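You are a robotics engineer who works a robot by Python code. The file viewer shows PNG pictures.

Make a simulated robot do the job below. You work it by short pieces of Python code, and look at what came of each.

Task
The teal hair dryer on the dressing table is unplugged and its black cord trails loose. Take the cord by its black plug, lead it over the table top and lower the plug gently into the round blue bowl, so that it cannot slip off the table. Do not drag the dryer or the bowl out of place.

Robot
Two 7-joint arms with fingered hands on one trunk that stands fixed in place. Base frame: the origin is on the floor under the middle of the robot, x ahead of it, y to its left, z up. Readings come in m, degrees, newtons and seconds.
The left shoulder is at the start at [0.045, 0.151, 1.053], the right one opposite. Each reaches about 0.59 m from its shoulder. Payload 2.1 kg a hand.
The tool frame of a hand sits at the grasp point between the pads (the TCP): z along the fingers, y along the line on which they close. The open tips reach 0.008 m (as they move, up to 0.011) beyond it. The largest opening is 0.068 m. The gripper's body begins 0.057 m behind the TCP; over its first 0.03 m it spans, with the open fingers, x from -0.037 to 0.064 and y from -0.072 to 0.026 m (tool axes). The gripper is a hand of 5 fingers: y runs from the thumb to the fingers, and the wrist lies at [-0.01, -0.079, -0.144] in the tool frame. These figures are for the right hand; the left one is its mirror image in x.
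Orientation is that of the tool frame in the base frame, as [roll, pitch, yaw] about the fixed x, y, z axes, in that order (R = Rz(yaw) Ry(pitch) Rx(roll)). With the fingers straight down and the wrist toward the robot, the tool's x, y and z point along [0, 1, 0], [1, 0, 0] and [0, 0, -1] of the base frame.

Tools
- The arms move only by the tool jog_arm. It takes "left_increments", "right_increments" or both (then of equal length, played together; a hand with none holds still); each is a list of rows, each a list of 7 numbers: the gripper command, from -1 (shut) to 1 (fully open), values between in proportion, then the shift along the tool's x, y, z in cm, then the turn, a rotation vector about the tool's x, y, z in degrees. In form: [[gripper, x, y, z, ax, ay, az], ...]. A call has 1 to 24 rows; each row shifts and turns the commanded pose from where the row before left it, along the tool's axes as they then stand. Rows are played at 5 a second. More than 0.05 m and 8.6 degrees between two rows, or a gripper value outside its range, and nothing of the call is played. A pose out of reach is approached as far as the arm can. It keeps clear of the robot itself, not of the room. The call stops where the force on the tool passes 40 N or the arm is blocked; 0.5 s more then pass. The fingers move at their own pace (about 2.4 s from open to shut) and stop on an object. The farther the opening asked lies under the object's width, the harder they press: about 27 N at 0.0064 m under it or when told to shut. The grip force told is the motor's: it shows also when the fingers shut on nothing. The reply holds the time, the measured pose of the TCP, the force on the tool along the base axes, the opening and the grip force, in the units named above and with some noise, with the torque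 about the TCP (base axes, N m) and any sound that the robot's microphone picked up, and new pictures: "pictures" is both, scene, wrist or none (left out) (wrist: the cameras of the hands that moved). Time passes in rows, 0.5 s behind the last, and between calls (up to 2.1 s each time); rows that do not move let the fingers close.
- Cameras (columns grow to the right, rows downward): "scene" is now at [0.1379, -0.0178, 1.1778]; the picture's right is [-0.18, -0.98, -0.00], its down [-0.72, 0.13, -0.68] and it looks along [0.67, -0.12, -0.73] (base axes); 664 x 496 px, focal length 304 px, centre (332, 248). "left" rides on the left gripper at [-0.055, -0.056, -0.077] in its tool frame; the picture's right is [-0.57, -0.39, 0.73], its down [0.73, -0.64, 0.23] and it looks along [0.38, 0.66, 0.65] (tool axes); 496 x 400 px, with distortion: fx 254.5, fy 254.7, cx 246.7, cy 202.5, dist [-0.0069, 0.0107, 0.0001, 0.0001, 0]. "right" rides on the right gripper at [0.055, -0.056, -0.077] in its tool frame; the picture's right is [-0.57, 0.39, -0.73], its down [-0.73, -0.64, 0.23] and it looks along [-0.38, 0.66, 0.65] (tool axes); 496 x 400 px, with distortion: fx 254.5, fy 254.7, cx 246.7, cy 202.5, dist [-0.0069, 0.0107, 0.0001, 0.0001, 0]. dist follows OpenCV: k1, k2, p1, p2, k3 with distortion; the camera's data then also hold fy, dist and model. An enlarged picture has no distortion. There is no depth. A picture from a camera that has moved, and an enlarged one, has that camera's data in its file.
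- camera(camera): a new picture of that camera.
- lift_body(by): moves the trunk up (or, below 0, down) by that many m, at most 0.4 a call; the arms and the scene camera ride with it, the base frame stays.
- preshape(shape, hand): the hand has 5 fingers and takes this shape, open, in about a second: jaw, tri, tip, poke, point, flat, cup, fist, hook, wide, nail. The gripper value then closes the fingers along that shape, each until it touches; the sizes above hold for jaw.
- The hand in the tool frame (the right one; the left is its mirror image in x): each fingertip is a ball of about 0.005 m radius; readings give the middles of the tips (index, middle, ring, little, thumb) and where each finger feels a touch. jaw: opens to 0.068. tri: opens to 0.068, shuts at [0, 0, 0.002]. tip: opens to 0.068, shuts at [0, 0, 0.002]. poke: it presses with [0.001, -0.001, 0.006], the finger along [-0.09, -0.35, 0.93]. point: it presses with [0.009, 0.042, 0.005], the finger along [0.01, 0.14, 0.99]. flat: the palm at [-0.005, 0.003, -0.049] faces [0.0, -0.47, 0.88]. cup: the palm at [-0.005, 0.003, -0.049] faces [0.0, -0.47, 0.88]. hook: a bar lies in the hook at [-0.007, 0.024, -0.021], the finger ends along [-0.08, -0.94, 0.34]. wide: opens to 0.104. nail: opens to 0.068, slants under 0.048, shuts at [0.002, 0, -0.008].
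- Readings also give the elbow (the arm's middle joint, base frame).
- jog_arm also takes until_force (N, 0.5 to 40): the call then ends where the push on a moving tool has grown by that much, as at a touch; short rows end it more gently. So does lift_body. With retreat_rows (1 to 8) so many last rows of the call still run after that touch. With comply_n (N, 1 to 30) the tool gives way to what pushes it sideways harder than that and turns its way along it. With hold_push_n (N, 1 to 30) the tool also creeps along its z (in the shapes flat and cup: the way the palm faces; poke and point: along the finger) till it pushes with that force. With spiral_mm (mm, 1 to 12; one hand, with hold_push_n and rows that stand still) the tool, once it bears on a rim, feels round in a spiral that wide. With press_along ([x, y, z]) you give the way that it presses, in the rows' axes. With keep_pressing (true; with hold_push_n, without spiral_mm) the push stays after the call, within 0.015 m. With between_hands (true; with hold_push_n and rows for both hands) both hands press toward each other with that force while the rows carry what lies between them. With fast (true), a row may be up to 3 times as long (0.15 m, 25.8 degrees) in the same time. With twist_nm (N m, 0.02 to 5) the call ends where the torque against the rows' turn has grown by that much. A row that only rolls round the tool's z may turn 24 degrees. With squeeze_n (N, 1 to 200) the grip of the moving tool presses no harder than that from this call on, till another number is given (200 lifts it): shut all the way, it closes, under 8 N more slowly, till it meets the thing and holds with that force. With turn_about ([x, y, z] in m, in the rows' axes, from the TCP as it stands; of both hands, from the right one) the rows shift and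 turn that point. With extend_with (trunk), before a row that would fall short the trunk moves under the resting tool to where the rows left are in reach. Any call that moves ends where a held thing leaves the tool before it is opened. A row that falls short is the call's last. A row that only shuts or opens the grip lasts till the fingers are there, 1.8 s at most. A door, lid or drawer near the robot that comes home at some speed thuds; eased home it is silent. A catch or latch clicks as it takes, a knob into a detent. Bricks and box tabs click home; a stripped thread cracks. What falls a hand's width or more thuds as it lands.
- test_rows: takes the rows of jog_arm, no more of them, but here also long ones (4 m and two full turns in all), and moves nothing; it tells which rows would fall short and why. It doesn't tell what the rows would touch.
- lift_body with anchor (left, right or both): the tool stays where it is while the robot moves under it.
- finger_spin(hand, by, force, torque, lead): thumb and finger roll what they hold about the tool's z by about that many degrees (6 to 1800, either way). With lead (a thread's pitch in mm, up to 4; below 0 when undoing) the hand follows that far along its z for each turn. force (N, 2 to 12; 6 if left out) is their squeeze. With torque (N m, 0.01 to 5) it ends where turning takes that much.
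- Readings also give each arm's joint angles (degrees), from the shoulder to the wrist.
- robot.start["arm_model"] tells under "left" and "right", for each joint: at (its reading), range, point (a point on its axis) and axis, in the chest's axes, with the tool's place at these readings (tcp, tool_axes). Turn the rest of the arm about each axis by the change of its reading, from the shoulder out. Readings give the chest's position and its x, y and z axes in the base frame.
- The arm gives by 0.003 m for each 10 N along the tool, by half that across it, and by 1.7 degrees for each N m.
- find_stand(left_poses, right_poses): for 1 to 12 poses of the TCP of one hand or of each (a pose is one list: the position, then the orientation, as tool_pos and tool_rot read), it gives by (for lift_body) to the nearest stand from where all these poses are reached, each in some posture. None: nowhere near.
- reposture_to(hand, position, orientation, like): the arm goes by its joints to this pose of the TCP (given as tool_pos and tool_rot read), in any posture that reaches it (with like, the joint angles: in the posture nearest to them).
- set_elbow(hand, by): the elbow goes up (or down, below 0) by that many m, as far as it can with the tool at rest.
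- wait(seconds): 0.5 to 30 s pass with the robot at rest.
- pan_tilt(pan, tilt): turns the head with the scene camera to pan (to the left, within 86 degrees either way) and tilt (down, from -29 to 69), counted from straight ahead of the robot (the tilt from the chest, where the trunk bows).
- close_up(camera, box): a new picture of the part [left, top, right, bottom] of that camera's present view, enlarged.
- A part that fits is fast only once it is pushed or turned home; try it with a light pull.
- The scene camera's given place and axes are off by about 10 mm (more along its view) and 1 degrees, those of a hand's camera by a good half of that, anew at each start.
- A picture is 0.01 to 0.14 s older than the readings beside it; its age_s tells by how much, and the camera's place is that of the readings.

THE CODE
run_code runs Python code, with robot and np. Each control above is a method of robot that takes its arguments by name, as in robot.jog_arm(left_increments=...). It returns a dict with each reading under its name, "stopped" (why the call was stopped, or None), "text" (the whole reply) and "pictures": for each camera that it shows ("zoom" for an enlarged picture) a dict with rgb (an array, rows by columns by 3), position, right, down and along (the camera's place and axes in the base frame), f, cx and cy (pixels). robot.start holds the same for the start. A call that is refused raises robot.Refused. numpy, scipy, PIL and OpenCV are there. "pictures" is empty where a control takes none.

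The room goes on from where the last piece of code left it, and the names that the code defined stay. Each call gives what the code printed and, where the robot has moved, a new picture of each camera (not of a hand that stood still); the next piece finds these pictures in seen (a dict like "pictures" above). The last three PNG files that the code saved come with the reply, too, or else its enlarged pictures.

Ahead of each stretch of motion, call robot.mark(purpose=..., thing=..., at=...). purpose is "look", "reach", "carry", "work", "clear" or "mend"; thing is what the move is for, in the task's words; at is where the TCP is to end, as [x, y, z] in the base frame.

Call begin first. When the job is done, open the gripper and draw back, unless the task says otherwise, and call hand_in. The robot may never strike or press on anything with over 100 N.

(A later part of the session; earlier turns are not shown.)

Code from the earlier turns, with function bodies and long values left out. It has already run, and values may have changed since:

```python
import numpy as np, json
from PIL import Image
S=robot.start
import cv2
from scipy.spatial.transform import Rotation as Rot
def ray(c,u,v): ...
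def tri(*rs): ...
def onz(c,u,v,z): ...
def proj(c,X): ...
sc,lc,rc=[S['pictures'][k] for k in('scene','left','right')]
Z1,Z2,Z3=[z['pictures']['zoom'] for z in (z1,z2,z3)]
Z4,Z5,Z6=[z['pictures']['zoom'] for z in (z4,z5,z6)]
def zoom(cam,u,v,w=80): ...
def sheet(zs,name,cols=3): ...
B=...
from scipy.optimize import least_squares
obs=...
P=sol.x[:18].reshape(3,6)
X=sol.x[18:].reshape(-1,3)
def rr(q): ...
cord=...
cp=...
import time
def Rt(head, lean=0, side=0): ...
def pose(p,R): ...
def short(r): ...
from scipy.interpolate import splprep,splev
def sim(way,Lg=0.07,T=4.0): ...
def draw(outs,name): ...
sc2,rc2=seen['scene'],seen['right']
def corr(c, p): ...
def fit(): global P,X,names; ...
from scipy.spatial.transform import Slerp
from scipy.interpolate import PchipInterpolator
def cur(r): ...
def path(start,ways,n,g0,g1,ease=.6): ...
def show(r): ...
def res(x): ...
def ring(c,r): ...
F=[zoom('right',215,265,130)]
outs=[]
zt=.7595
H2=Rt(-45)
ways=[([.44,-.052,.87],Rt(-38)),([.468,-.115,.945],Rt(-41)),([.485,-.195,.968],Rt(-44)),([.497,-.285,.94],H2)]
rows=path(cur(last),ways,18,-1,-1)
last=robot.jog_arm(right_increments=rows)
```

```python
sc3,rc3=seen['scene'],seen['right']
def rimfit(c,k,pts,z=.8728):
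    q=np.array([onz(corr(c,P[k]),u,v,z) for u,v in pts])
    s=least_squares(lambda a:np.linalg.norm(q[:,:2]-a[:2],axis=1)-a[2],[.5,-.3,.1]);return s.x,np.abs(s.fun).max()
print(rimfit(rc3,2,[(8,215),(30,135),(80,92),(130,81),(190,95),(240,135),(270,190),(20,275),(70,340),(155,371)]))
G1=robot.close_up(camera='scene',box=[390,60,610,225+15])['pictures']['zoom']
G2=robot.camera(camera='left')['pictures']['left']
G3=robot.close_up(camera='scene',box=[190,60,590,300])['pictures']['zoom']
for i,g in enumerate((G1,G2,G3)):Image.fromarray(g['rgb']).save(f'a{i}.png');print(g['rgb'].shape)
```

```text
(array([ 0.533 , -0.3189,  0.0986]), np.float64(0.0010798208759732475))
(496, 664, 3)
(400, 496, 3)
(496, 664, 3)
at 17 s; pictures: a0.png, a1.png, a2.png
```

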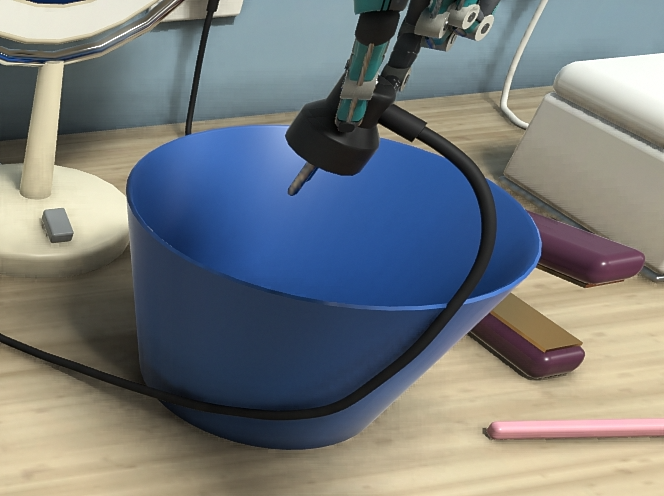

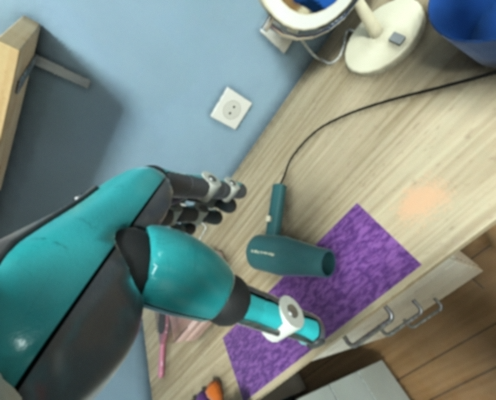

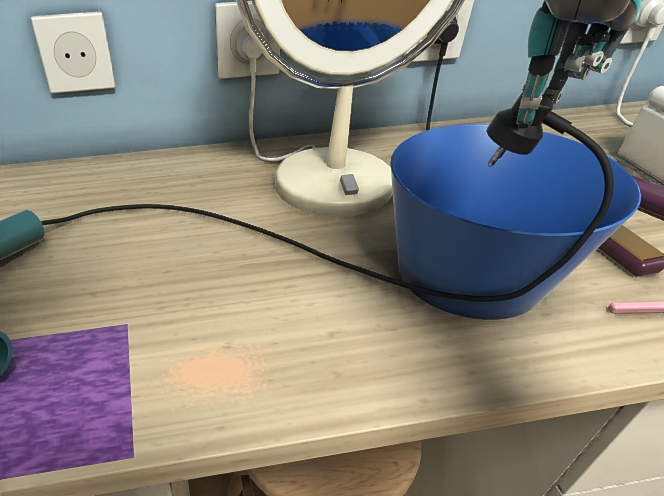

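```python
J=[zoom('left',440,85,115),zoom('left',340,135,150),zoom('right',225,355,110),zoom('right',20,235,85),zoom('scene',390,30,112),zoom('scene',520,115,112)]
def gam(z,g=.7): return {'rgb':np.clip((z['rgb']/255.)**g*255,0,255).astype('uint8')}
sheet([gam(z) for z in J[:2]],'b0.png',2);sheet([gam(z) for z in J[2:4]],'b1.png',2);sheet([gam(z) for z in J[4:]],'b2.png',2)
import shutil;print(shutil.which('gcc'),shutil.which('cc'))
```

```text
None None
at 17 s; pictures: b0.png, b1.png, b2.png
```

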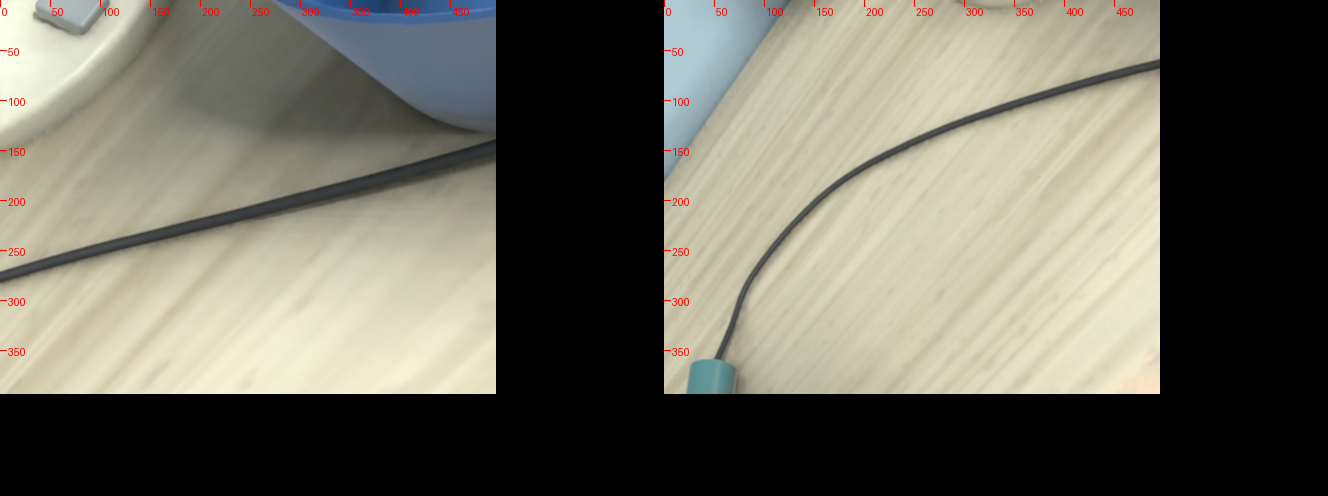

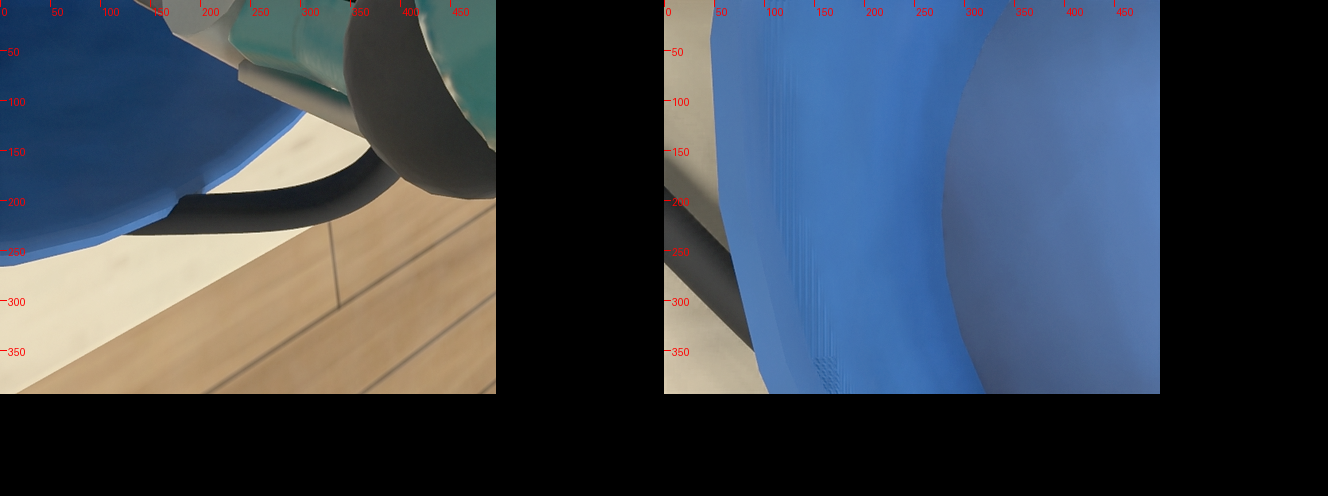

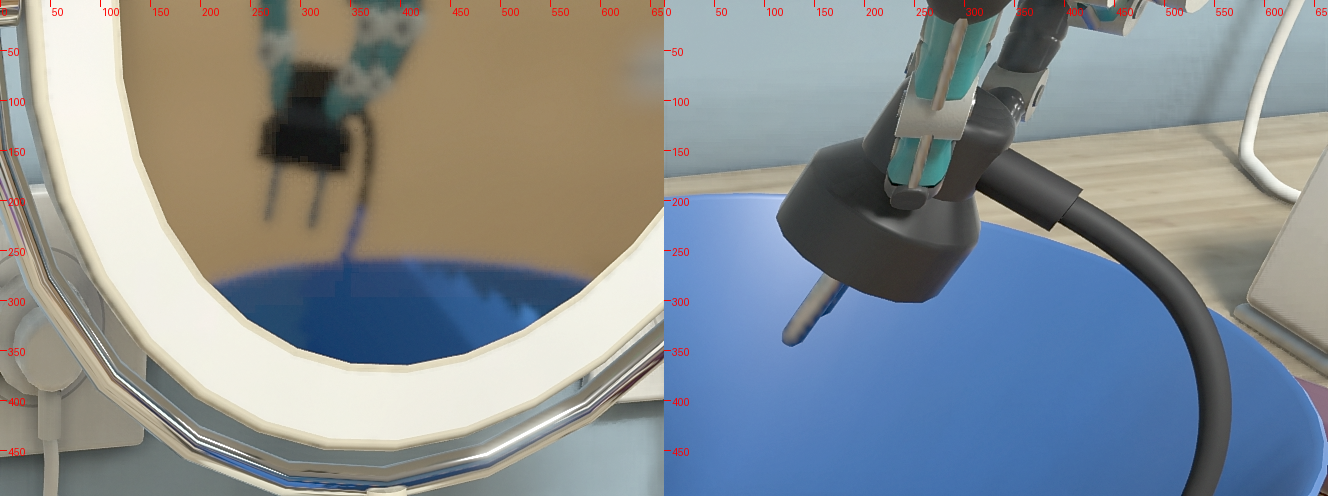

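```python
from scipy.spatial import cKDTree
def snap(c,pts,w=14):
    # move each point to the middle of the dark cord across it
    g=cv2.GaussianBlur(c['rgb'].astype('float32'),(0,0),.7).max(2);pts=np.array(pts,float);out=[]
    tt=np.gradient(pts,axis=0);tt/=np.linalg.norm(tt,axis=1)[:,None]
    from scipy.ndimage import map_coordinates
    for q,t in zip(pts,tt):
        n=np.array([-t[1],t[0]]);s=np.linspace(-w,w,8*w+1);v=map_coordinates(g,[(q[1]+s*n[1]),(q[0]+s*n[0])],order=1,mode='nearest')
        m=v<v.min()+.35*(np.percentile(v,90)-v.min());out.append(q+n*s[m].mean())
    return np.array(out)
def resamp(x,N):
    tck,_=splprep(np.array(x).T,s=0);q=np.array(splev(np.linspace(0,1,1500),tck)).T
    s=np.r_[0,np.cumsum(np.linalg.norm(np.diff(q,axis=0),axis=1))]
    return np.array([np.interp(np.linspace(0,s[-1],N),s,q[:,i]) for i in range(3)]).T
def recon(init,views,ends,N=30):
    x0=resamp(init,N);rays=[ray(corr(c,P[k]),u,v) for c,k,pts in views for u,v in pts]
    Pp=np.array([a for a,b in rays]);Dd=np.array([b for a,b in rays])
    def f(y):
        x=y.reshape(-1,3);q=x[None]-Pp[:,None];q=q-(q*Dd[:,None]).sum(2)[...,None]*Dd[:,None]
        a=q[:,:-1];e=q[:,1:]-a;t=np.clip(-(a*e).sum(2)/((e*e).sum(2)+1e-12),0,1);dv=a+t[...,None]*e;i=np.linalg.norm(dv,axis=2).argmin(1)
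        r=[dv[np.arange(len(i)),i].ravel()/.001];le=np.linalg.norm(np.diff(x,axis=0),axis=1)
        r+=[(le-le.mean())/.0005,np.diff(x,3,axis=0).ravel()/.003,np.minimum(x[:,2]-zt-.003,0)/.0005]
        for j,v in ends:
            r.append((x[j]-v)/.003 if len(v)==3 else np.cross(x[j]-v[0],v[1])/.001)
        return np.concatenate(r)
    s=least_squares(f,x0.ravel());x=s.x.reshape(-1,3);print(s.cost,np.linalg.norm(np.diff(x,axis=0),axis=1).sum());return x
dry=tri(ray(corr(B[4],P[0]),500,168),ray(corr(B[5],P[1]),281,54))[0];print(dry)
lpts=snap(lc,[(285,172),(296,150),(315,130),(340,114),(375,100),(410,92),(440,91),(475,96)],5)
rpts=snap(rc,[(90,4),(108,27),(123,53),(132,80),(135,105),(134,126)],5)
rpts2=snap(rc,[(97,186),(80,197),(58,203),(35,199),(15,190),(3,181)],5)
r2a=snap(rc2,[(135,4),(148,33),(155,65),(157,100)],5);r2b=snap(rc2,[(121,167),(100,181),(75,187),(50,181),(25,168),(5,153)],5)
c0=recon(cp+[0,0,.0065],[(Z5,0,snap(Z5,cord[1:6])),(Z5,0,cord[6:8]),(Z5,0,snap(Z5,cord[8:-1])),(lc,1,lpts),(Z2,1,[(420,160),(490,151)]),(rc,2,rpts),(rc,2,rpts2),(rc2,2,r2a),(rc2,2,r2b)],[(0,dry),(-1,X[1])])
sp=snap(G3,[(60,219),(100,210),(150,206),(200,212),(250,229),(300,247),(350,268),(385,280)],7)
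sp2=[(100,377),(160,397),(220,410),(290,415),(340,405),(385,375),(420,343),(455,303),(482,260),(488,210),(470,170),(445,147)]
p,R=cur(last)
init=[dry,[.72,0,.763],[.62,-.11,.763],[.52,-.2,.765],[.46,-.27,.79],[.44,-.32,.85],[.455,-.325,.91],p+R.apply([-.027,0,.012])]
c1=recon(init,[(G3,0,sp),(G1,0,sp2),(J[0],1,[(5,275),(250,211),(490,149)]),(J[1],1,snap(J[1],[(70,320),(90,275),(150,203),(220,155),(300,122),(400,89)],9)),(J[2],2,[(200,214),(280,211),(340,197),(380,168)]),(J[3],2,[(5,228),(70,295)])],[(0,dry),(-1,ray(corr(J[5],P[0]),405,210)),(-1,p+R.apply([-.027,0,.012]))])
def desc(x):
    t=np.diff(x,axis=0);hd=np.degrees(np.unwrap(np.arctan2(t[:,1],t[:,0])));el=np.degrees(np.arcsin(t[:,2]/np.linalg.norm(t,axis=1)))
    return np.c_[x[1:],hd,el].round(3)
print(np.c_[desc(c0),desc(c1)].tolist().__repr__().replace('],',']\n'))
draw([[c0,c1]],'sim.png')
```

```text
[0.6917 0.1218 0.7793]
12.715447060592394 0.7133766945907012
14.852631634754857 0.7099577972451141
[[0.708, 0.105, 0.773, -45.351, -13.088, 0.707, 0.104, 0.771, -48.541, -16.497]
 [0.722, 0.085, 0.769, -54.556, -9.346, 0.719, 0.084, 0.768, -57.918, -7.827]
 [0.732, 0.063, 0.766, -64.734, -6.631, 0.728, 0.061, 0.767, -68.827, -2.069]
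 [0.738, 0.039, 0.764, -76.359, -5.292, 0.732, 0.037, 0.767, -81.889, -0.223]
 [0.739, 0.015, 0.763, -87.356, -3.426, 0.73, 0.012, 0.767, -94.121, 0.148]
 [0.736, -0.01, 0.762, -96.432, -0.425, 0.724, -0.012, 0.767, -104.164, 0.312]
 [0.729, -0.033, 0.763, -106.603, 0.201, 0.715, -0.034, 0.767, -112.066, 0.555]
 [0.719, -0.055, 0.763, -115.498, 0.349, 0.703, -0.056, 0.767, -118.756, 0.492]
 [0.706, -0.076, 0.763, -122.467, 0.897, 0.689, -0.076, 0.767, -124.595, 0.184]
 [0.691, -0.096, 0.764, -127.23, 2.115, 0.674, -0.095, 0.767, -129.398, 0.15]
 [0.674, -0.114, 0.765, -132.324, 2.39, 0.657, -0.113, 0.768, -133.035, 0.606]
 [0.656, -0.131, 0.766, -136.772, 2.69, 0.639, -0.13, 0.768, -135.547, 1.27]
 [0.638, -0.147, 0.768, -138.0, 4.616, 0.621, -0.146, 0.769, -137.606, 1.023]
 [0.619, -0.162, 0.77, -141.544, 4.008, 0.603, -0.162, 0.769, -138.991, 0.088]
 [0.598, -0.176, 0.77, -146.955, 1.318, 0.584, -0.178, 0.768, -139.488, -0.529]
 [0.576, -0.186, 0.77, -153.745, -1.615, 0.566, -0.194, 0.769, -138.927, 0.614]
 [0.553, -0.195, 0.768, -159.57, -3.22, 0.547, -0.211, 0.77, -138.706, 3.461]
 [0.53, -0.202, 0.767, -164.423, -4.083, 0.528, -0.226, 0.773, -141.822, 6.451]
 [0.506, -0.207, 0.765, -167.326, -3.791, 0.508, -0.239, 0.777, -146.612, 8.975]
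 [0.481, -0.211, 0.764, -170.757, -3.098, 0.489, -0.253, 0.783, -145.092, 13.857]
 [0.457, -0.212, 0.763, -177.561, -2.129, 0.47, -0.267, 0.79, -142.205, 18.636]
 [0.433, -0.208, 0.763, -189.542, 0.567, 0.454, -0.281, 0.801, -137.73, 26.647]
 [0.411, -0.197, 0.765, -207.761, 4.85, 0.442, -0.296, 0.817, -129.167, 40.555]
 [0.395, -0.178, 0.769, -229.885, 8.501, 0.437, -0.308, 0.838, -114.181, 56.43]
 [0.385, -0.156, 0.773, -245.182, 9.765, 0.435, -0.318, 0.86, -100.319, 66.26]
 [0.381, -0.132, 0.778, -261.172, 12.424, 0.436, -0.324, 0.884, -79.939, 75.286]
 [0.385, -0.109, 0.785, -278.96, 15.903, 0.443, -0.324, 0.907, 1.956, 73.538]
 [0.395, -0.087, 0.792, -294.364, 17.335, 0.458, -0.316, 0.925, 28.499, 46.472]
 [0.409, -0.068, 0.799, -307.048, 16.555, 0.477, -0.303, 0.932, 34.225, 17.496]]
at 17 s; pictures: sim.png
```

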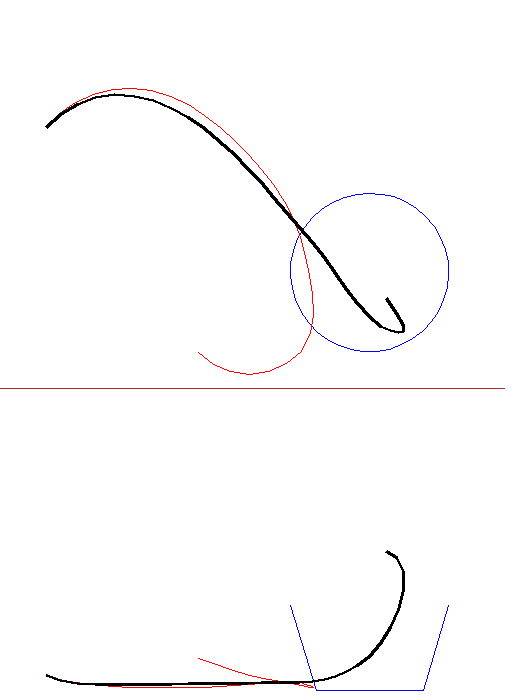

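```python
def bowlpos(c,k=0):
    # bowl centre from the blue silhouette's upper outline in the scene picture
    h=c['rgb'].astype(int);m=((h[...,2]>1.35*h[...,1])&(h[...,2]>1.9*h[...,0])&(h[...,2]>50)).astype('uint8')
    m[:90]=0;ys,xs=np.nonzero(cv2.morphologyEx(m,cv2.MORPH_OPEN,np.ones((3,3))));k=xs>350;return xs[k].min(),xs[k].max(),ys[k].min(),ys[k].max()
print(bowlpos(sc2),bowlpos(sc3))
r=robot.wait(seconds=2);print(r['right_mean force'],r.get('left_mean force'));b=bowlpos(robot.camera(camera='scene')['pictures']['scene']);print(b)
if abs(b[0]-bowlpos(sc3)[0])<=1:
    last=robot.wait(seconds=8);show(last);print(last.get('left_mean force'));print(bowlpos(robot.camera(camera='scene')['pictures']['scene']))
```

```text
(np.int64(406), np.int64(559), np.int64(115), np.int64(225)) (np.int64(426), np.int64(574), np.int64(107), np.int64(219))
[-0.14, 0.1, -0.49] [-0.02, -0.26, -0.03]
(np.int64(428), np.int64(572), np.int64(102), np.int64(213))
at 19 s; pictures: scene
```

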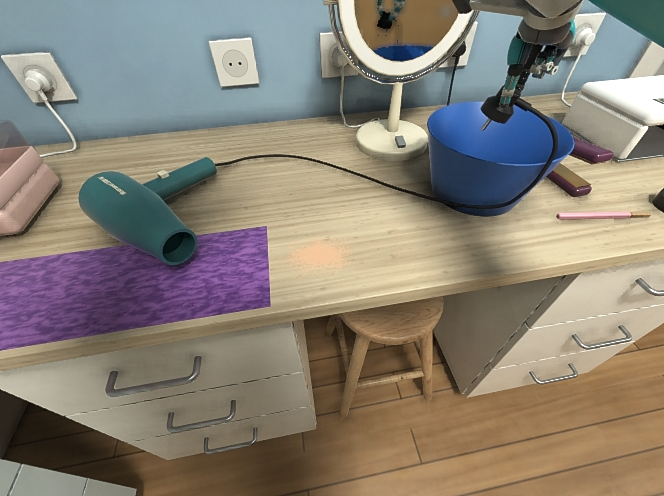

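```python
last=r;show(r)
rc4=robot.camera(camera='right')['pictures']['right']
G1b=robot.close_up(camera='scene',box=[390,60,610,240])['pictures']['zoom']
G3b=robot.close_up(camera='scene',box=[190,60,590,300])['pictures']['zoom']
for i,g in enumerate((rc4,G1b,G3b)):Image.fromarray(g['rgb']).save(f'a{i}.png')
def bowlfit(c,k,guess,z=.8728,rad=.0985):
    # fit the rim's circle to the outer edge of the blue region, where that edge is the rim
    from scipy.ndimage import map_coordinates
    cc=corr(c,P[k]);h=c['rgb'].astype(float);m=((h[...,2]>1.3*h[...,1])&(h[...,2]>1.8*h[...,0])&(h[...,2]>40)).astype(float)
    g=np.array(guess,float)
    for w in(.03,.012,.006):
        pts=[]
        for a in np.linspace(0,2*np.pi,120,endpoint=False):
            s=np.linspace(rad-w,rad+w,61);Q=np.c_[g[0]+s*np.cos(a),g[1]+s*np.sin(a),z+0*s];uv=proj(cc,Q)
            if uv.min()<0 or uv[:,0].max()>m.shape[1]-1 or uv[:,1].max()>m.shape[0]-1: continue
            n=np.array([np.cos(a),np.sin(a),-.29])
            if n@(cc['position']-Q[30])>0: continue
            v=map_coordinates(m,[uv[:,1],uv[:,0]],order=1)
            if v[:8].mean()>.9 and v[-8:].mean()<.1: pts.append(Q[min(60,int(round(v.sum())))][:2])
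        pts=np.array(pts);g=least_squares(lambda a:np.linalg.norm(pts-a,axis=1)-rad,g,loss='cauchy',f_scale=.001).x
    return g,len(pts)
print(bowlfit(rc2,2,[.51,-.28]),bowlfit(rc3,2,[.533,-.319]),bowlfit(rc4,2,[.545,-.325]))
print(bowlfit(sc2,0,[.51,-.28]),bowlfit(G1,0,[.533,-.319]),bowlfit(G1b,0,[.545,-.325]))
```

```text
time_s: 19.4
right_tool_pos: [0.4952, -0.2848, 0.9405]
right_tool_rot: [-179.8, -0.2, 45.0]
right_contact_force: [-0.4, 0.3, -0.8]
right_mean force: [-0.14, 0.1, -0.49]
right_torque: [0.04, -0.01, -0.01]
right_gripper_width: 0.014
right_gripper_force: 8.3
right_shape: tri
right_fingertips: [[0.0059, 0.0109, 0.0029], [-0.0061, 0.0107, 0.0023], [-0.0157, -0.0031, -0.0433], [-0.0243, -0.0033, -0.0461], [0.0003, -0.0167, 0.0022]]
right_touch: [[0.0049, 0.0089, 0.0031], [-0.0033, 0.0083, 0.002], -, -, [0.0005, -0.0137, 0.0024]]
right_joint angles: [122.6, 37.2, -98.0, 52.6, 69.4, -85.9, 57.5]
right_elbow: [0.2316, -0.2627, 1.0264]
trunk travel left (down, up): [-0.2, 0.704]
chest position: [0.0428, -0.0002, 0.9594]
chest axes: [[0.9848, 0.0002, -0.1735], [0.0, 1.0, 0.0013], [0.1735, -0.0013, 0.9848]]
head pan, tilt: [-10.2, 46.8]
(array([ 0.5093, -0.2784]), 86) (array([ 0.5304, -0.3155]), 66) (array([ 0.5442, -0.3243]), 82)
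(array([ 0.5107, -0.2771]), 65) (array([ 0.5332, -0.3146]), 55) (array([ 0.5476, -0.3232]), 51)
at 19 s; pictures: a0.png, a1.png, a2.png
```

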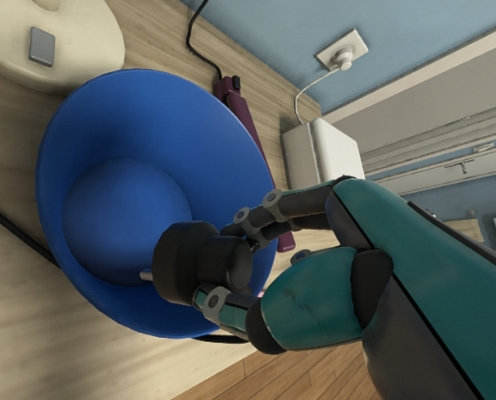

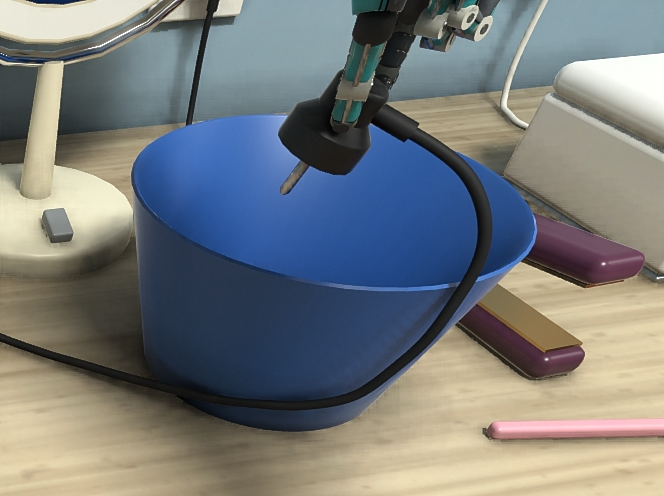

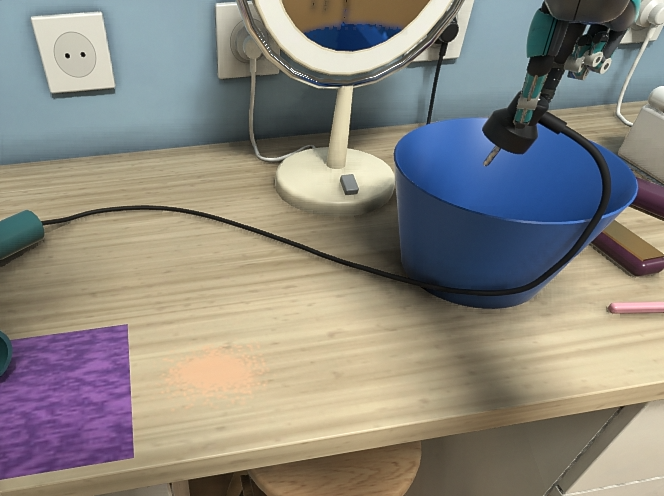

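```python
import os; print(os.cpu_count(), len(os.sched_getaffinity(0)))
p,R=cur(last)
spb=snap(G3b,[(60,219),(100,211),(150,208),(200,215),(250,230),(300,248),(350,266),(385,276)],7)
c2=recon(c1,[(G3b,0,spb),(G1b,0,[(100,369),(160,388),(220,401),(290,405),(340,399),(380,380),(420,346),(455,303),(480,255),(483,210),(462,168),(435,146)]),(rc4,2,[(2,218),(25,237),(48,256),(205,338),(225,339)])],[(0,dry),(-1,ray(corr(G1b,P[0]),415,133)),(-1,p+R.apply([-.025,0,.012])),(8,c1[8]),(14,c1[14])])
src='''
import numpy as np
f32=np.float32
def cr(a,b): return np.stack([a[1]*b[2]-a[2]*b[1],a[2]*b[0]-a[0]*b[2],a[0]*b[1]-a[1]*b[0]])
def qm(a,b): return np.stack([a[3]*b[0]+b[3]*a[0]+a[1]*b[2]-a[2]*b[1],a[3]*b[1]+b[3]*a[1]+a[2]*b[0]-a[0]*b[2],a[3]*b[2]+b[3]*a[2]+a[0]*b[1]-a[1]*b[0],a[3]*b[3]-a[0]*b[0]-a[1]*b[1]-a[2]*b[2]])
def cj(a): return np.concatenate([-a[:3],a[3:]])
def rv(q,v):
    t=2*cr(q,v);return v+q[3]*t+cr(q,t)
ZT=.7595
# plug points in the last frame (x along the cord, z up), from the knob's middle
PP=np.array([[.014*np.cos(a),.014*np.sin(a),z] for z in(-.014,-.022) for a in np.arange(6)*np.pi/3]+[[0,.0095,-.0395],[0,-.0095,-.0395],[.007,0,.003],[0,.007,.003],[0,-.007,.003]]).T[:,:,None]
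def run(st,pr,HP,HQ,held,dtr=.1,dt=1e-3):
    # arrays: (component, node, batch)
    x,q,b=[st[k].astype(f32).copy() for k in 'xqb'];l=st['l'].astype(f32);O0=(st['O0']*pr['al']).astype(f32)
    pr={k:np.asarray(v,f32) for k,v in pr.items()}
    N,B=x.shape[1:];v=np.zeros_like(x);w=np.zeros((3,N-1,B),f32);vb=np.zeros_like(b)
    m=np.full((N,1),5e-3,f32);m[-1]=.03;I=np.full((N-1,1),3e-6,f32);I[-1]=2e-5;mB=.08
    K=np.stack([pr['GJ'],pr['EI'],pr['EI']])[:,None]/f32(.0245)
    W=np.zeros((N,B),f32)+pr['w']*f32(.0245);W[-1]=pr['Wp'];ks=1500;n=int(round(dtr/dt));s0=10;pp=PP.astype(f32)
    log=dict(x=[],b=[],F=[],tip=[],q=[]);fr=np.array([.125,.375,.625,.875],f32)[:,None,None]
    ex=np.array([1,0,0],f32)[:,None,None];com=np.array([0,0,-.016],f32)[:,None]
    def wall(Q,V,rad,kc,cap):
        rx=Q[0]-b[0];ry=Q[1]-b[1];r=np.sqrt(rx*rx+ry*ry)+1e-9;a=r-.066;z=Q[2]-ZT
        t=np.clip((a*.031+z*.112)/(.031**2+.112**2),0,1);da=a-t*.031;dz=z-t*.112;d=np.sqrt(da*da+dz*dz)+1e-9
        F=np.zeros_like(Q);i=np.nonzero(d<rad)
        if len(i[0]):
            ii=(slice(None),)+i;nn=np.stack([rx[i]/r[i]*da[i],ry[i]/r[i]*da[i],dz[i]])/d[i];u=V[ii].copy();u[:2]-=vb[:,i[-1]]
            un=(u*nn).sum(0);fn=np.maximum(kc*(rad-d[i])-.6*un,0);ut=u-un*nn;s=np.sqrt((ut*ut).sum(0))+1e-9
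            F[ii]=fn*nn-ut*np.minimum(pr['mc'][i[-1]]*fn/s,cap)
        return F
    for k in range(len(HP)-1):
        Fh=0;Mb=0;Fz=0
        for j in range(n):
            a=f32((j+1)/n);hp=(HP[k]*(1-a)+HP[k+1]*a).astype(f32);hq=(HQ[k]*(1-a)+HQ[k+1]*a).astype(f32)
            d=rv(q,ex)*l;f=ks*(x[:,1:]-x[:,:-1]-d);F=np.zeros_like(x);F[:,:-1]+=f;F[:,1:]-=f;T=cr(d,f)
            qr=qm(cj(q[:,:-1]),q[:,1:]);M=K*(2*qr[:3]-O0);c=cr(qr,M);Tl=np.zeros_like(w);Tl[:,:-1]+=qr[3]*M+c;Tl[:,1:]-=qr[3]*M-c
            F[2]-=W;F-=m*pr['dm']*v
            Q=x[:,None,s0:-1]*(1-fr)+x[:,None,s0+1:]*fr;Fc=wall(Q,v[:,None,s0:-1]*(1-fr)+v[:,None,s0+1:]*fr,.0065,200,1.5)
            F[:,s0:-1]+=(Fc*(1-fr)).sum(1);F[:,s0+1:]+=(Fc*fr).sum(1);Fb=-Fc.sum((1,2))
            ro=rv(q[:,-1:],pp);Qp=x[:,-1:]+ro;Vp=v[:,-1:]+cr(rv(q[:,-1:],w[:,-1:]),ro);Fp=wall(Qp,Vp,.006,200,2.)
            ins=(Qp[0]-b[0])**2+(Qp[1]-b[1])**2<.07**2;pen=ZT+.0045+.003*ins-Qp[2];Ff=np.zeros_like(Fp)
            if (pen>0).any():
                fn=np.maximum(400*pen-1.5*Vp[2],0)*(pen>0);ut=Vp[:2]-vb[:,None]*ins;Ff[2]=fn;Ff[:2]=-ut*np.minimum(.5*fn/(np.sqrt((ut*ut).sum(0))+1e-9),4)
            Fpb=Fp+Ff*ins;Fb-=Fpb.sum(1);Fp=Fp+Ff
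            if j%10==0:
                o=np.concatenate([b,np.full((1,B),ZT,f32)]);Mb=Mb-(cr(Q-o[:,None,None],Fc).sum((1,2))+cr(Qp-o[:,None],Fpb).sum(1))*10/n;Fz=Fz+Fb[2]*10/n
            F[:,-1]+=Fp.sum(1);cm=rv(q[:,-1],com);T[:,-1]+=cr(ro,Fp).sum(1);T[0,-1]-=cm[1]*pr['Wp'];T[1,-1]+=cm[0]*pr['Wp']
            Tl+=rv(cj(q),T)-I*30*w
            if held[k]:
                fh=2000*(hp-x[:,-1])-5*v[:,-1];F[:,-1]+=fh;Fh=Fh-fh/n
                ey=np.array([0,1,0],f32)[:,None];hy=rv(cj(q[:,-1]),rv(hq,ey));Tl[:,-1]+=.5*cr(ey+0*hy,hy)-.004*w[:,-1]
            v+=F/m*f32(dt);w+=Tl/I*f32(dt)
            if held[k]:
                wy=rv(cj(q[:,-1]),2*qm(HQ[k+1],cj(HQ[k]))[:3]/dtr)[1];rel=w[1,-1]-wy
                w[1,-1]=wy+rel/(1+pr['cp']*dt/I[-1])
            pen=np.maximum(ZT+.003-x[2]-v[2]*dt,0)/dt;v[2]+=pen;s=np.sqrt(v[0]**2+v[1]**2)+1e-9;v[:2]*=np.maximum(1-pr['mt']*pen/s,0)
            v[:,0]=0;w[:,0]=0;x+=v*f32(dt)
            q=q+qm(q,np.concatenate([w*f32(dt/2),np.zeros((1,N-1,B),f32)]));q/=np.sqrt((q*q).sum(0))
            vb+=Fb[:2]/mB*dt;s=np.sqrt((vb*vb).sum(0))+1e-9;vb*=np.maximum(1-pr['mb']*np.maximum(pr['Wb']-Fb[2],0)/mB*dt/s,0)*(1-5*dt);b+=vb*f32(dt)
        log['x'].append(x.copy());log['b'].append(b.copy());log['F'].append(Fh+np.zeros((3,B)));log['q'].append(q[:,-1].copy());log['tip'].append(np.sqrt(Mb[0]**2+Mb[1]**2)/np.maximum(pr['Wb']-Fz,.01)/.066)
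    return dict(st,x=x,q=q,b=b),{k:np.array(v) for k,v in log.items()}
'''
open('rod.py','w').write(src)
import importlib,sys;sys.path.insert(0,os.getcwd());import rod;importlib.reload(rod)
from scipy.ndimage import gaussian_filter1d
xs=np.vstack([c0,[.4283,-.0440,.8035]]);e=np.diff(xs,axis=0);L=np.linalg.norm(e,axis=1)
hd=np.unwrap(np.arctan2(e[:,1],e[:,0]));el=np.arcsin(e[:,2]/L)
def cont(q):
    q=q.copy()
    for i in range(1,len(q)):
        if q[i]@q[i-1]<0:q[i]*=-1
    return q
q0=cont(Rot.from_euler('ZY',np.c_[hd,-el]).as_quat()).T
O0=2*rod.qm(rod.cj(q0[:,:-1]),q0[:,1:])[:3];O0[:2]=0;O0[2]=gaussian_filter1d(O0[2],1)
def init(Bn): return dict(x=np.repeat(xs.T[:,:,None],Bn,2),q=np.repeat(q0[:,:,None],Bn,2),b=np.repeat(np.array([[.510],[-.281]]),Bn,1),l=L[:,None],O0=O0[:,:,None])
def traj(start,ways,T,pre=0,post=0,ease=.6):
    ps=np.array([start[0]]+[w[0] for w in ways],float);Rs=Rot.concatenate([start[1]]+[w[1] for w in ways])
    s=np.r_[0,np.cumsum(np.linalg.norm(np.diff(ps,axis=0),axis=1)+1e-6)];s/=s[-1]
    t=np.linspace(0,1,int(T*10)+1);t=np.clip(t-ease*np.sin(2*np.pi*t)/(2*np.pi),0,1);t=np.r_[np.zeros(int(pre*10)),t,np.ones(int(post*10))]
    return PchipInterpolator(s,ps)(t),cont((Slerp(s,Rs)(t)*Rot.from_euler('x',180,degrees=True)).as_quat())
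hp0,hq0=traj((np.array([.4286,-.0439,.8027]),Rt(-38)),[([.44,-.052,.87],Rt(-38)),([.468,-.115,.945],Rt(-41)),([.485,-.195,.968],Rt(-44)),([.494,-.283,.9405],Rt(-45))],4.2,.5,2.3)
rng=np.random.default_rng(0);Bn=192
lu=lambda a,b,n:np.exp(rng.uniform(np.log(a),np.log(b),n))
def prior(n):
    EI=lu(3e-4,4e-3,n)
    return dict(EI=EI,GJ=np.minimum(EI*lu(.3,2,n),5e-3),al=rng.choice([0,.5,.8,1,1],n),w=lu(.2,.7,n),Wp=lu(.25,.45,n),mc=lu(.3,1,n),mt=lu(.3,1,n),mb=lu(.25,.7,n),Wb=lu(.4,1.5,n),dm=np.full(n,3.),cp=lu(.05,1,n))
pr=prior(Bn);t0=time.time()
st1,lg=rod.run(init(Bn),pr,hp0[:,:,None],hq0[:,:,None],[1]*len(hp0));print(time.time()-t0)
def err(lg):
    e1=np.sqrt(((lg['x'][-21][:,:-1]-c1.T[:,:,None])**2).sum(0).mean(0));e2=np.sqrt(((lg['x'][-1][:,:-1]-c2.T[:,:,None])**2).sum(0).mean(0))
    eb=np.linalg.norm(lg['b'][-1]-np.array([[.546],[-.324]]),axis=0);e0=np.sqrt(((lg['x'][4]-xs.T[:,:,None])**2).sum(0).mean(0))
    return e0,e1,e2,eb
E_=np.nan_to_num(np.array(err(lg)),nan=1);o=np.argsort(E_[0]+E_[1]+E_[2]+.5*E_[3])
for i in o[:14]:print(E_[:,i].round(3),lg['b'][-1][:,i].round(3),lg['F'][-10:,:,i].mean(0).round(2),{k:float('%.2g'%v[i]) for k,v in pr.items()})
```

```text
2 2
8.446427813151505 0.7112760835669908
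7.980815887451172
[0.003 0.008 0.008 0.007] [ 0.539 -0.322] [-0.08  0.25 -0.57] {'EI': 0.0028, 'GJ': 0.0013, 'al': 0.8, 'w': 0.67, 'Wp': 0.39, 'mc': 0.68, 'mt': 0.54, 'mb': 0.65, 'Wb': 0.46, 'dm': 3.0, 'cp': 0.86}
[0.003 0.01  0.007 0.007] [ 0.541 -0.329] [-0.08  0.25 -0.49] {'EI': 0.0019, 'GJ': 0.0017, 'al': 1.0, 'w': 0.61, 'Wp': 0.29, 'mc': 0.66, 'mt': 0.45, 'mb': 0.42, 'Wb': 0.62, 'dm': 3.0, 'cp': 0.72}
[0.003 0.008 0.01  0.011] [ 0.538 -0.315] [-0.04  0.1  -0.45] {'EI': 0.00072, 'GJ': 0.00065, 'al': 1.0, 'w': 0.2, 'Wp': 0.38, 'mc': 0.37, 'mt': 0.54, 'mb': 0.26, 'Wb': 0.43, 'dm': 3.0, 'cp': 0.27}
[0.004 0.014 0.011 0.002] [ 0.546 -0.326] [-0.2   0.17 -0.33] {'EI': 0.003, 'GJ': 0.0013, 'al': 1.0, 'w': 0.23, 'Wp': 0.32, 'mc': 0.65, 'mt': 0.41, 'mb': 0.35, 'Wb': 0.73, 'dm': 3.0, 'cp': 0.11}
[0.004 0.013 0.013 0.004] [ 0.543 -0.327] [-0.12  0.15 -0.41] {'EI': 0.0021, 'GJ': 0.00083, 'al': 0.5, 'w': 0.44, 'Wp': 0.39, 'mc': 0.84, 'mt': 0.62, 'mb': 0.26, 'Wb': 0.85, 'dm': 3.0, 'cp': 0.4}
[0.003 0.013 0.014 0.005] [ 0.543 -0.321] [-0.02  0.11 -0.52] {'EI': 0.00088, 'GJ': 0.00027, 'al': 0.8, 'w': 0.63, 'Wp': 0.35, 'mc': 0.58, 'mt': 0.57, 'mb': 0.27, 'Wb': 0.48, 'dm': 3.0, 'cp': 0.81}
[0.003 0.013 0.014 0.005] [ 0.542 -0.322] [-0.02  0.09 -0.36] {'EI': 0.0006, 'GJ': 0.00021, 'al': 1.0, 'w': 0.41, 'Wp': 0.25, 'mc': 0.87, 'mt': 0.93, 'mb': 0.26, 'Wb': 0.41, 'dm': 3.0, 'cp': 0.42}
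[0.005 0.013 0.011 0.008] [ 0.543 -0.332] [-0.15  0.23 -0.31] {'EI': 0.003, 'GJ': 0.0019, 'al': 0.5, 'w': 0.32, 'Wp': 0.3, 'mc': 0.8, 'mt': 0.62, 'mb': 0.57, 'Wb': 0.51, 'dm': 3.0, 'cp': 0.55}
[0.003 0.014 0.015 0.004] [ 0.544 -0.321] [-0.07  0.1  -0.4 ] {'EI': 0.00059, 'GJ': 0.0007, 'al': 1.0, 'w': 0.47, 'Wp': 0.28, 'mc': 0.68, 'mt': 0.74, 'mb': 0.26, 'Wb': 0.53, 'dm': 3.0, 'cp': 0.26}
[0.005 0.009 0.012 0.016] [ 0.534 -0.314] [-0.17  0.25 -0.43] {'EI': 0.0025, 'GJ': 0.0022, 'al': 0.5, 'w': 0.31, 'Wp': 0.42, 'mc': 0.32, 'mt': 0.44, 'mb': 0.7, 'Wb': 0.5, 'dm': 3.0, 'cp': 0.86}
[0.004 0.012 0.013 0.012] [ 0.542 -0.313] [-0.33  0.26 -0.31] {'EI': 0.0039, 'GJ': 0.0019, 'al': 1.0, 'w': 0.36, 'Wp': 0.33, 'mc': 0.41, 'mt': 0.82, 'mb': 0.37, 'Wb': 1.2, 'dm': 3.0, 'cp': 0.18}
[0.003 0.014 0.015 0.008] [ 0.543 -0.317] [-0.08  0.11 -0.53] {'EI': 0.00065, 'GJ': 0.001, 'al': 0.5, 'w': 0.49, 'Wp': 0.45, 'mc': 0.48, 'mt': 0.53, 'mb': 0.35, 'Wb': 0.41, 'dm': 3.0, 'cp': 0.5}
[0.004 0.015 0.015 0.008] [ 0.543 -0.317] [-0.21  0.2  -0.28] {'EI': 0.0015, 'GJ': 0.0023, 'al': 0.8, 'w': 0.2, 'Wp': 0.39, 'mc': 0.47, 'mt': 0.62, 'mb': 0.56, 'Wb': 0.5, 'dm': 3.0, 'cp': 0.087}
[0.004 0.016 0.015 0.006] [ 0.544 -0.318] [-0.34  0.27 -0.25] {'EI': 0.0036, 'GJ': 0.0024, 'al': 0.8, 'w': 0.27, 'Wp': 0.45, 'mc': 0.43, 'mt': 0.8, 'mb': 0.31, 'Wb': 1.4, 'dm': 3.0, 'cp': 0.16}
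at 19 s; pictures: none, as the robot has not moved
```

```python
keys=['EI','GJ','w','Wp','mc','mt','mb','Wb','cp'];lo=np.log([3e-4,2e-4,.2,.25,.3,.3,.25,.35,.03]);hi=np.log([4e-3,5e-3,.7,.45,1,1,.8,1.5,1])
def score(lg):
    E_=np.nan_to_num(np.array(err(lg)),nan=1);ef=np.linalg.norm(lg['F'][-20:].mean(0)-np.array([[-.14],[.1],[-.49]]),axis=0)
    return E_[0]+E_[1]+E_[2]+.5*E_[3]+.03*np.nan_to_num(ef,nan=1)
pool={k:v.copy() for k,v in pr.items()};ps_=score(lg)
for it in range(5):
    o=np.argsort(ps_)[:24];A_=np.log(np.array([pool[k][o] for k in keys])).T
    new=np.clip(A_[rng.integers(0,24,Bn)]+.5*rng.multivariate_normal(np.zeros(9),np.cov(A_.T),Bn),lo,hi)
    pr={k:np.exp(new[:,i]) for i,k in enumerate(keys)};pr['al']=np.clip(rng.choice(pool['al'][o],Bn)+rng.normal(0,.2,Bn),0,1);pr['dm']=np.full(Bn,3.)
    _,lg=rod.run(init(Bn),pr,hp0[:,:,None],hq0[:,:,None],[1]*len(hp0));ps_=np.r_[ps_,score(lg)];pool={k:np.r_[pool[k],pr[k]] for k in pool}
o=np.argsort(ps_)[:8];ens={k:v[o] for k,v in pool.items()}
stE,lg=rod.run(init(8),ens,hp0[:,:,None],hq0[:,:,None],[1]*len(hp0));E_=np.array(err(lg))
for i in range(8):print(E_[:,i].round(3),lg['b'][-21][:,i].round(3),lg['b'][-1][:,i].round(3),lg['F'][-20:,:,i].mean(0).round(2),Rot.from_quat(lg['q'][-1][:,i]).as_euler('ZYX',degrees=True).round(),{k:float('%.2g'%v[i]) for k,v in ens.items()})
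# arm model
AM=S['arm_model']
def fk(side,qd,r):
    m=AM[side];Rm=np.eye(3);t=np.zeros(3);pts=[]
    for i in range(7):
        Ri=Rot.from_rotvec(np.array(m['axis'][i])*np.radians(qd[i]-m['at'][i])).as_matrix();pt=np.array(m['point'][i]);pts.append(Rm@pt+t)
        t=t+Rm@(pt-Ri@pt);Rm=Rm@Ri
    Cc=np.array(r['chest axes']).T;c=np.array(r['chest position'])
    return Cc@(Rm@np.array(m['tcp'])+t)+c,Cc@Rm@np.array(m['tool_axes']).T,np.array(pts)@Cc.T+c
a,b,pts=fk('right',last['right_joint angles'],last);print(a,last['right_tool_pos'],pts)
def reach(pos,R):
    return robot.test_rows(right_increments=path(cur(last),[(pos,R)],4,-1,-1))['text'].startswith('every')
for hh in(-90,-70,-45,-15,15,35):
    out=[]
    for z in(.81,.95,1.0,1.05):
        xm=None
        for x in np.arange(.54,.39,-.01):
            if reach([x,-.28,z],Rt(hh)): xm=round(float(x),2);break
        out.append((z,xm))
    print(hh,out)
```

```text
[0.003 0.007 0.007 0.006] [ 0.537 -0.322] [ 0.54  -0.324] [-0.05  0.12 -0.49] [ 44. -16.   1.] {'EI': 0.00082, 'GJ': 0.0007, 'al': 1.0, 'w': 0.35, 'Wp': 0.38, 'mc': 0.56, 'mt': 0.49, 'mb': 0.37, 'Wb': 0.36, 'dm': 3.0, 'cp': 0.51}
[0.003 0.007 0.007 0.006] [ 0.537 -0.323] [ 0.54  -0.324] [-0.04  0.11 -0.46] [ 44. -15.   1.] {'EI': 0.00068, 'GJ': 0.00054, 'al': 1.0, 'w': 0.31, 'Wp': 0.37, 'mc': 0.6, 'mt': 0.51, 'mb': 0.29, 'Wb': 0.4, 'dm': 3.0, 'cp': 0.5}
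[0.003 0.007 0.007 0.005] [ 0.538 -0.322] [ 0.541 -0.323] [-0.03  0.1  -0.48] [ 44. -14.   1.] {'EI': 0.00065, 'GJ': 0.00046, 'al': 1.0, 'w': 0.33, 'Wp': 0.38, 'mc': 0.55, 'mt': 0.49, 'mb': 0.28, 'Wb': 0.38, 'dm': 3.0, 'cp': 0.59}
[0.003 0.006 0.007 0.006] [ 0.536 -0.321] [ 0.54  -0.323] [-0.04  0.13 -0.49] [ 44. -18.   1.] {'EI': 0.0011, 'GJ': 0.00054, 'al': 0.93, 'w': 0.36, 'Wp': 0.37, 'mc': 0.73, 'mt': 0.62, 'mb': 0.28, 'Wb': 0.52, 'dm': 3.0, 'cp': 0.48}
[0.003 0.007 0.007 0.006] [ 0.538 -0.321] [ 0.541 -0.323] [-0.04  0.1  -0.46] [ 44. -15.   1.] {'EI': 0.00068, 'GJ': 0.00054, 'al': 0.92, 'w': 0.32, 'Wp': 0.36, 'mc': 0.52, 'mt': 0.47, 'mb': 0.31, 'Wb': 0.37, 'dm': 3.0, 'cp': 0.55}
[0.003 0.007 0.007 0.005] [ 0.537 -0.323] [ 0.541 -0.325] [-0.06  0.17 -0.51] [ 44. -17.   2.] {'EI': 0.0012, 'GJ': 0.0011, 'al': 0.92, 'w': 0.36, 'Wp': 0.39, 'mc': 0.53, 'mt': 0.54, 'mb': 0.52, 'Wb': 0.35, 'dm': 3.0, 'cp': 0.59}
[0.003 0.007 0.007 0.006] [ 0.537 -0.323] [ 0.54  -0.325] [-0.05  0.13 -0.42] [ 44. -16.   1.] {'EI': 0.00083, 'GJ': 0.00069, 'al': 1.0, 'w': 0.31, 'Wp': 0.32, 'mc': 0.62, 'mt': 0.54, 'mb': 0.32, 'Wb': 0.41, 'dm': 3.0, 'cp': 0.5}
[0.003 0.006 0.008 0.007] [ 0.536 -0.32 ] [ 0.539 -0.322] [-0.05  0.12 -0.49] [ 44. -18.   1.] {'EI': 0.00097, 'GJ': 0.00053, 'al': 1.0, 'w': 0.35, 'Wp': 0.38, 'mc': 0.73, 'mt': 0.59, 'mb': 0.27, 'Wb': 0.53, 'dm': 3.0, 'cp': 0.42}
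[ 0.4896 -0.2818  0.9423] [0.4952, -0.2848, 0.9405] [[ 0.058  -0.0903  0.9566]
 [ 0.058  -0.1495  0.9566]
 [ 0.1061 -0.1891  0.9768]
 [ 0.2337 -0.2615  1.0269]
 [ 0.299  -0.2691  1.0489]
 [ 0.426  -0.2335  1.0861]
 [ 0.4496 -0.2566  1.0422]]
-90 [(0.81, 0.49), (0.95, 0.47), (1.0, 0.45), (1.05, 0.42)]
-70 [(0.81, 0.51), (0.95, 0.49), (1.0, 0.47), (1.05, 0.44)]
-45 [(0.81, 0.54), (0.95, 0.51), (1.0, 0.49), (1.05, 0.46)]
-15 [(0.81, 0.54), (0.95, 0.52), (1.0, 0.5), (1.05, 0.47)]
15 [(0.81, 0.52), (0.95, 0.5), (1.0, 0.48), (1.05, 0.45)]
35 [(0.81, 0.5), (0.95, 0.48), (1.0, 0.46), (1.05, 0.42)]
at 19 s; pictures: scene
```

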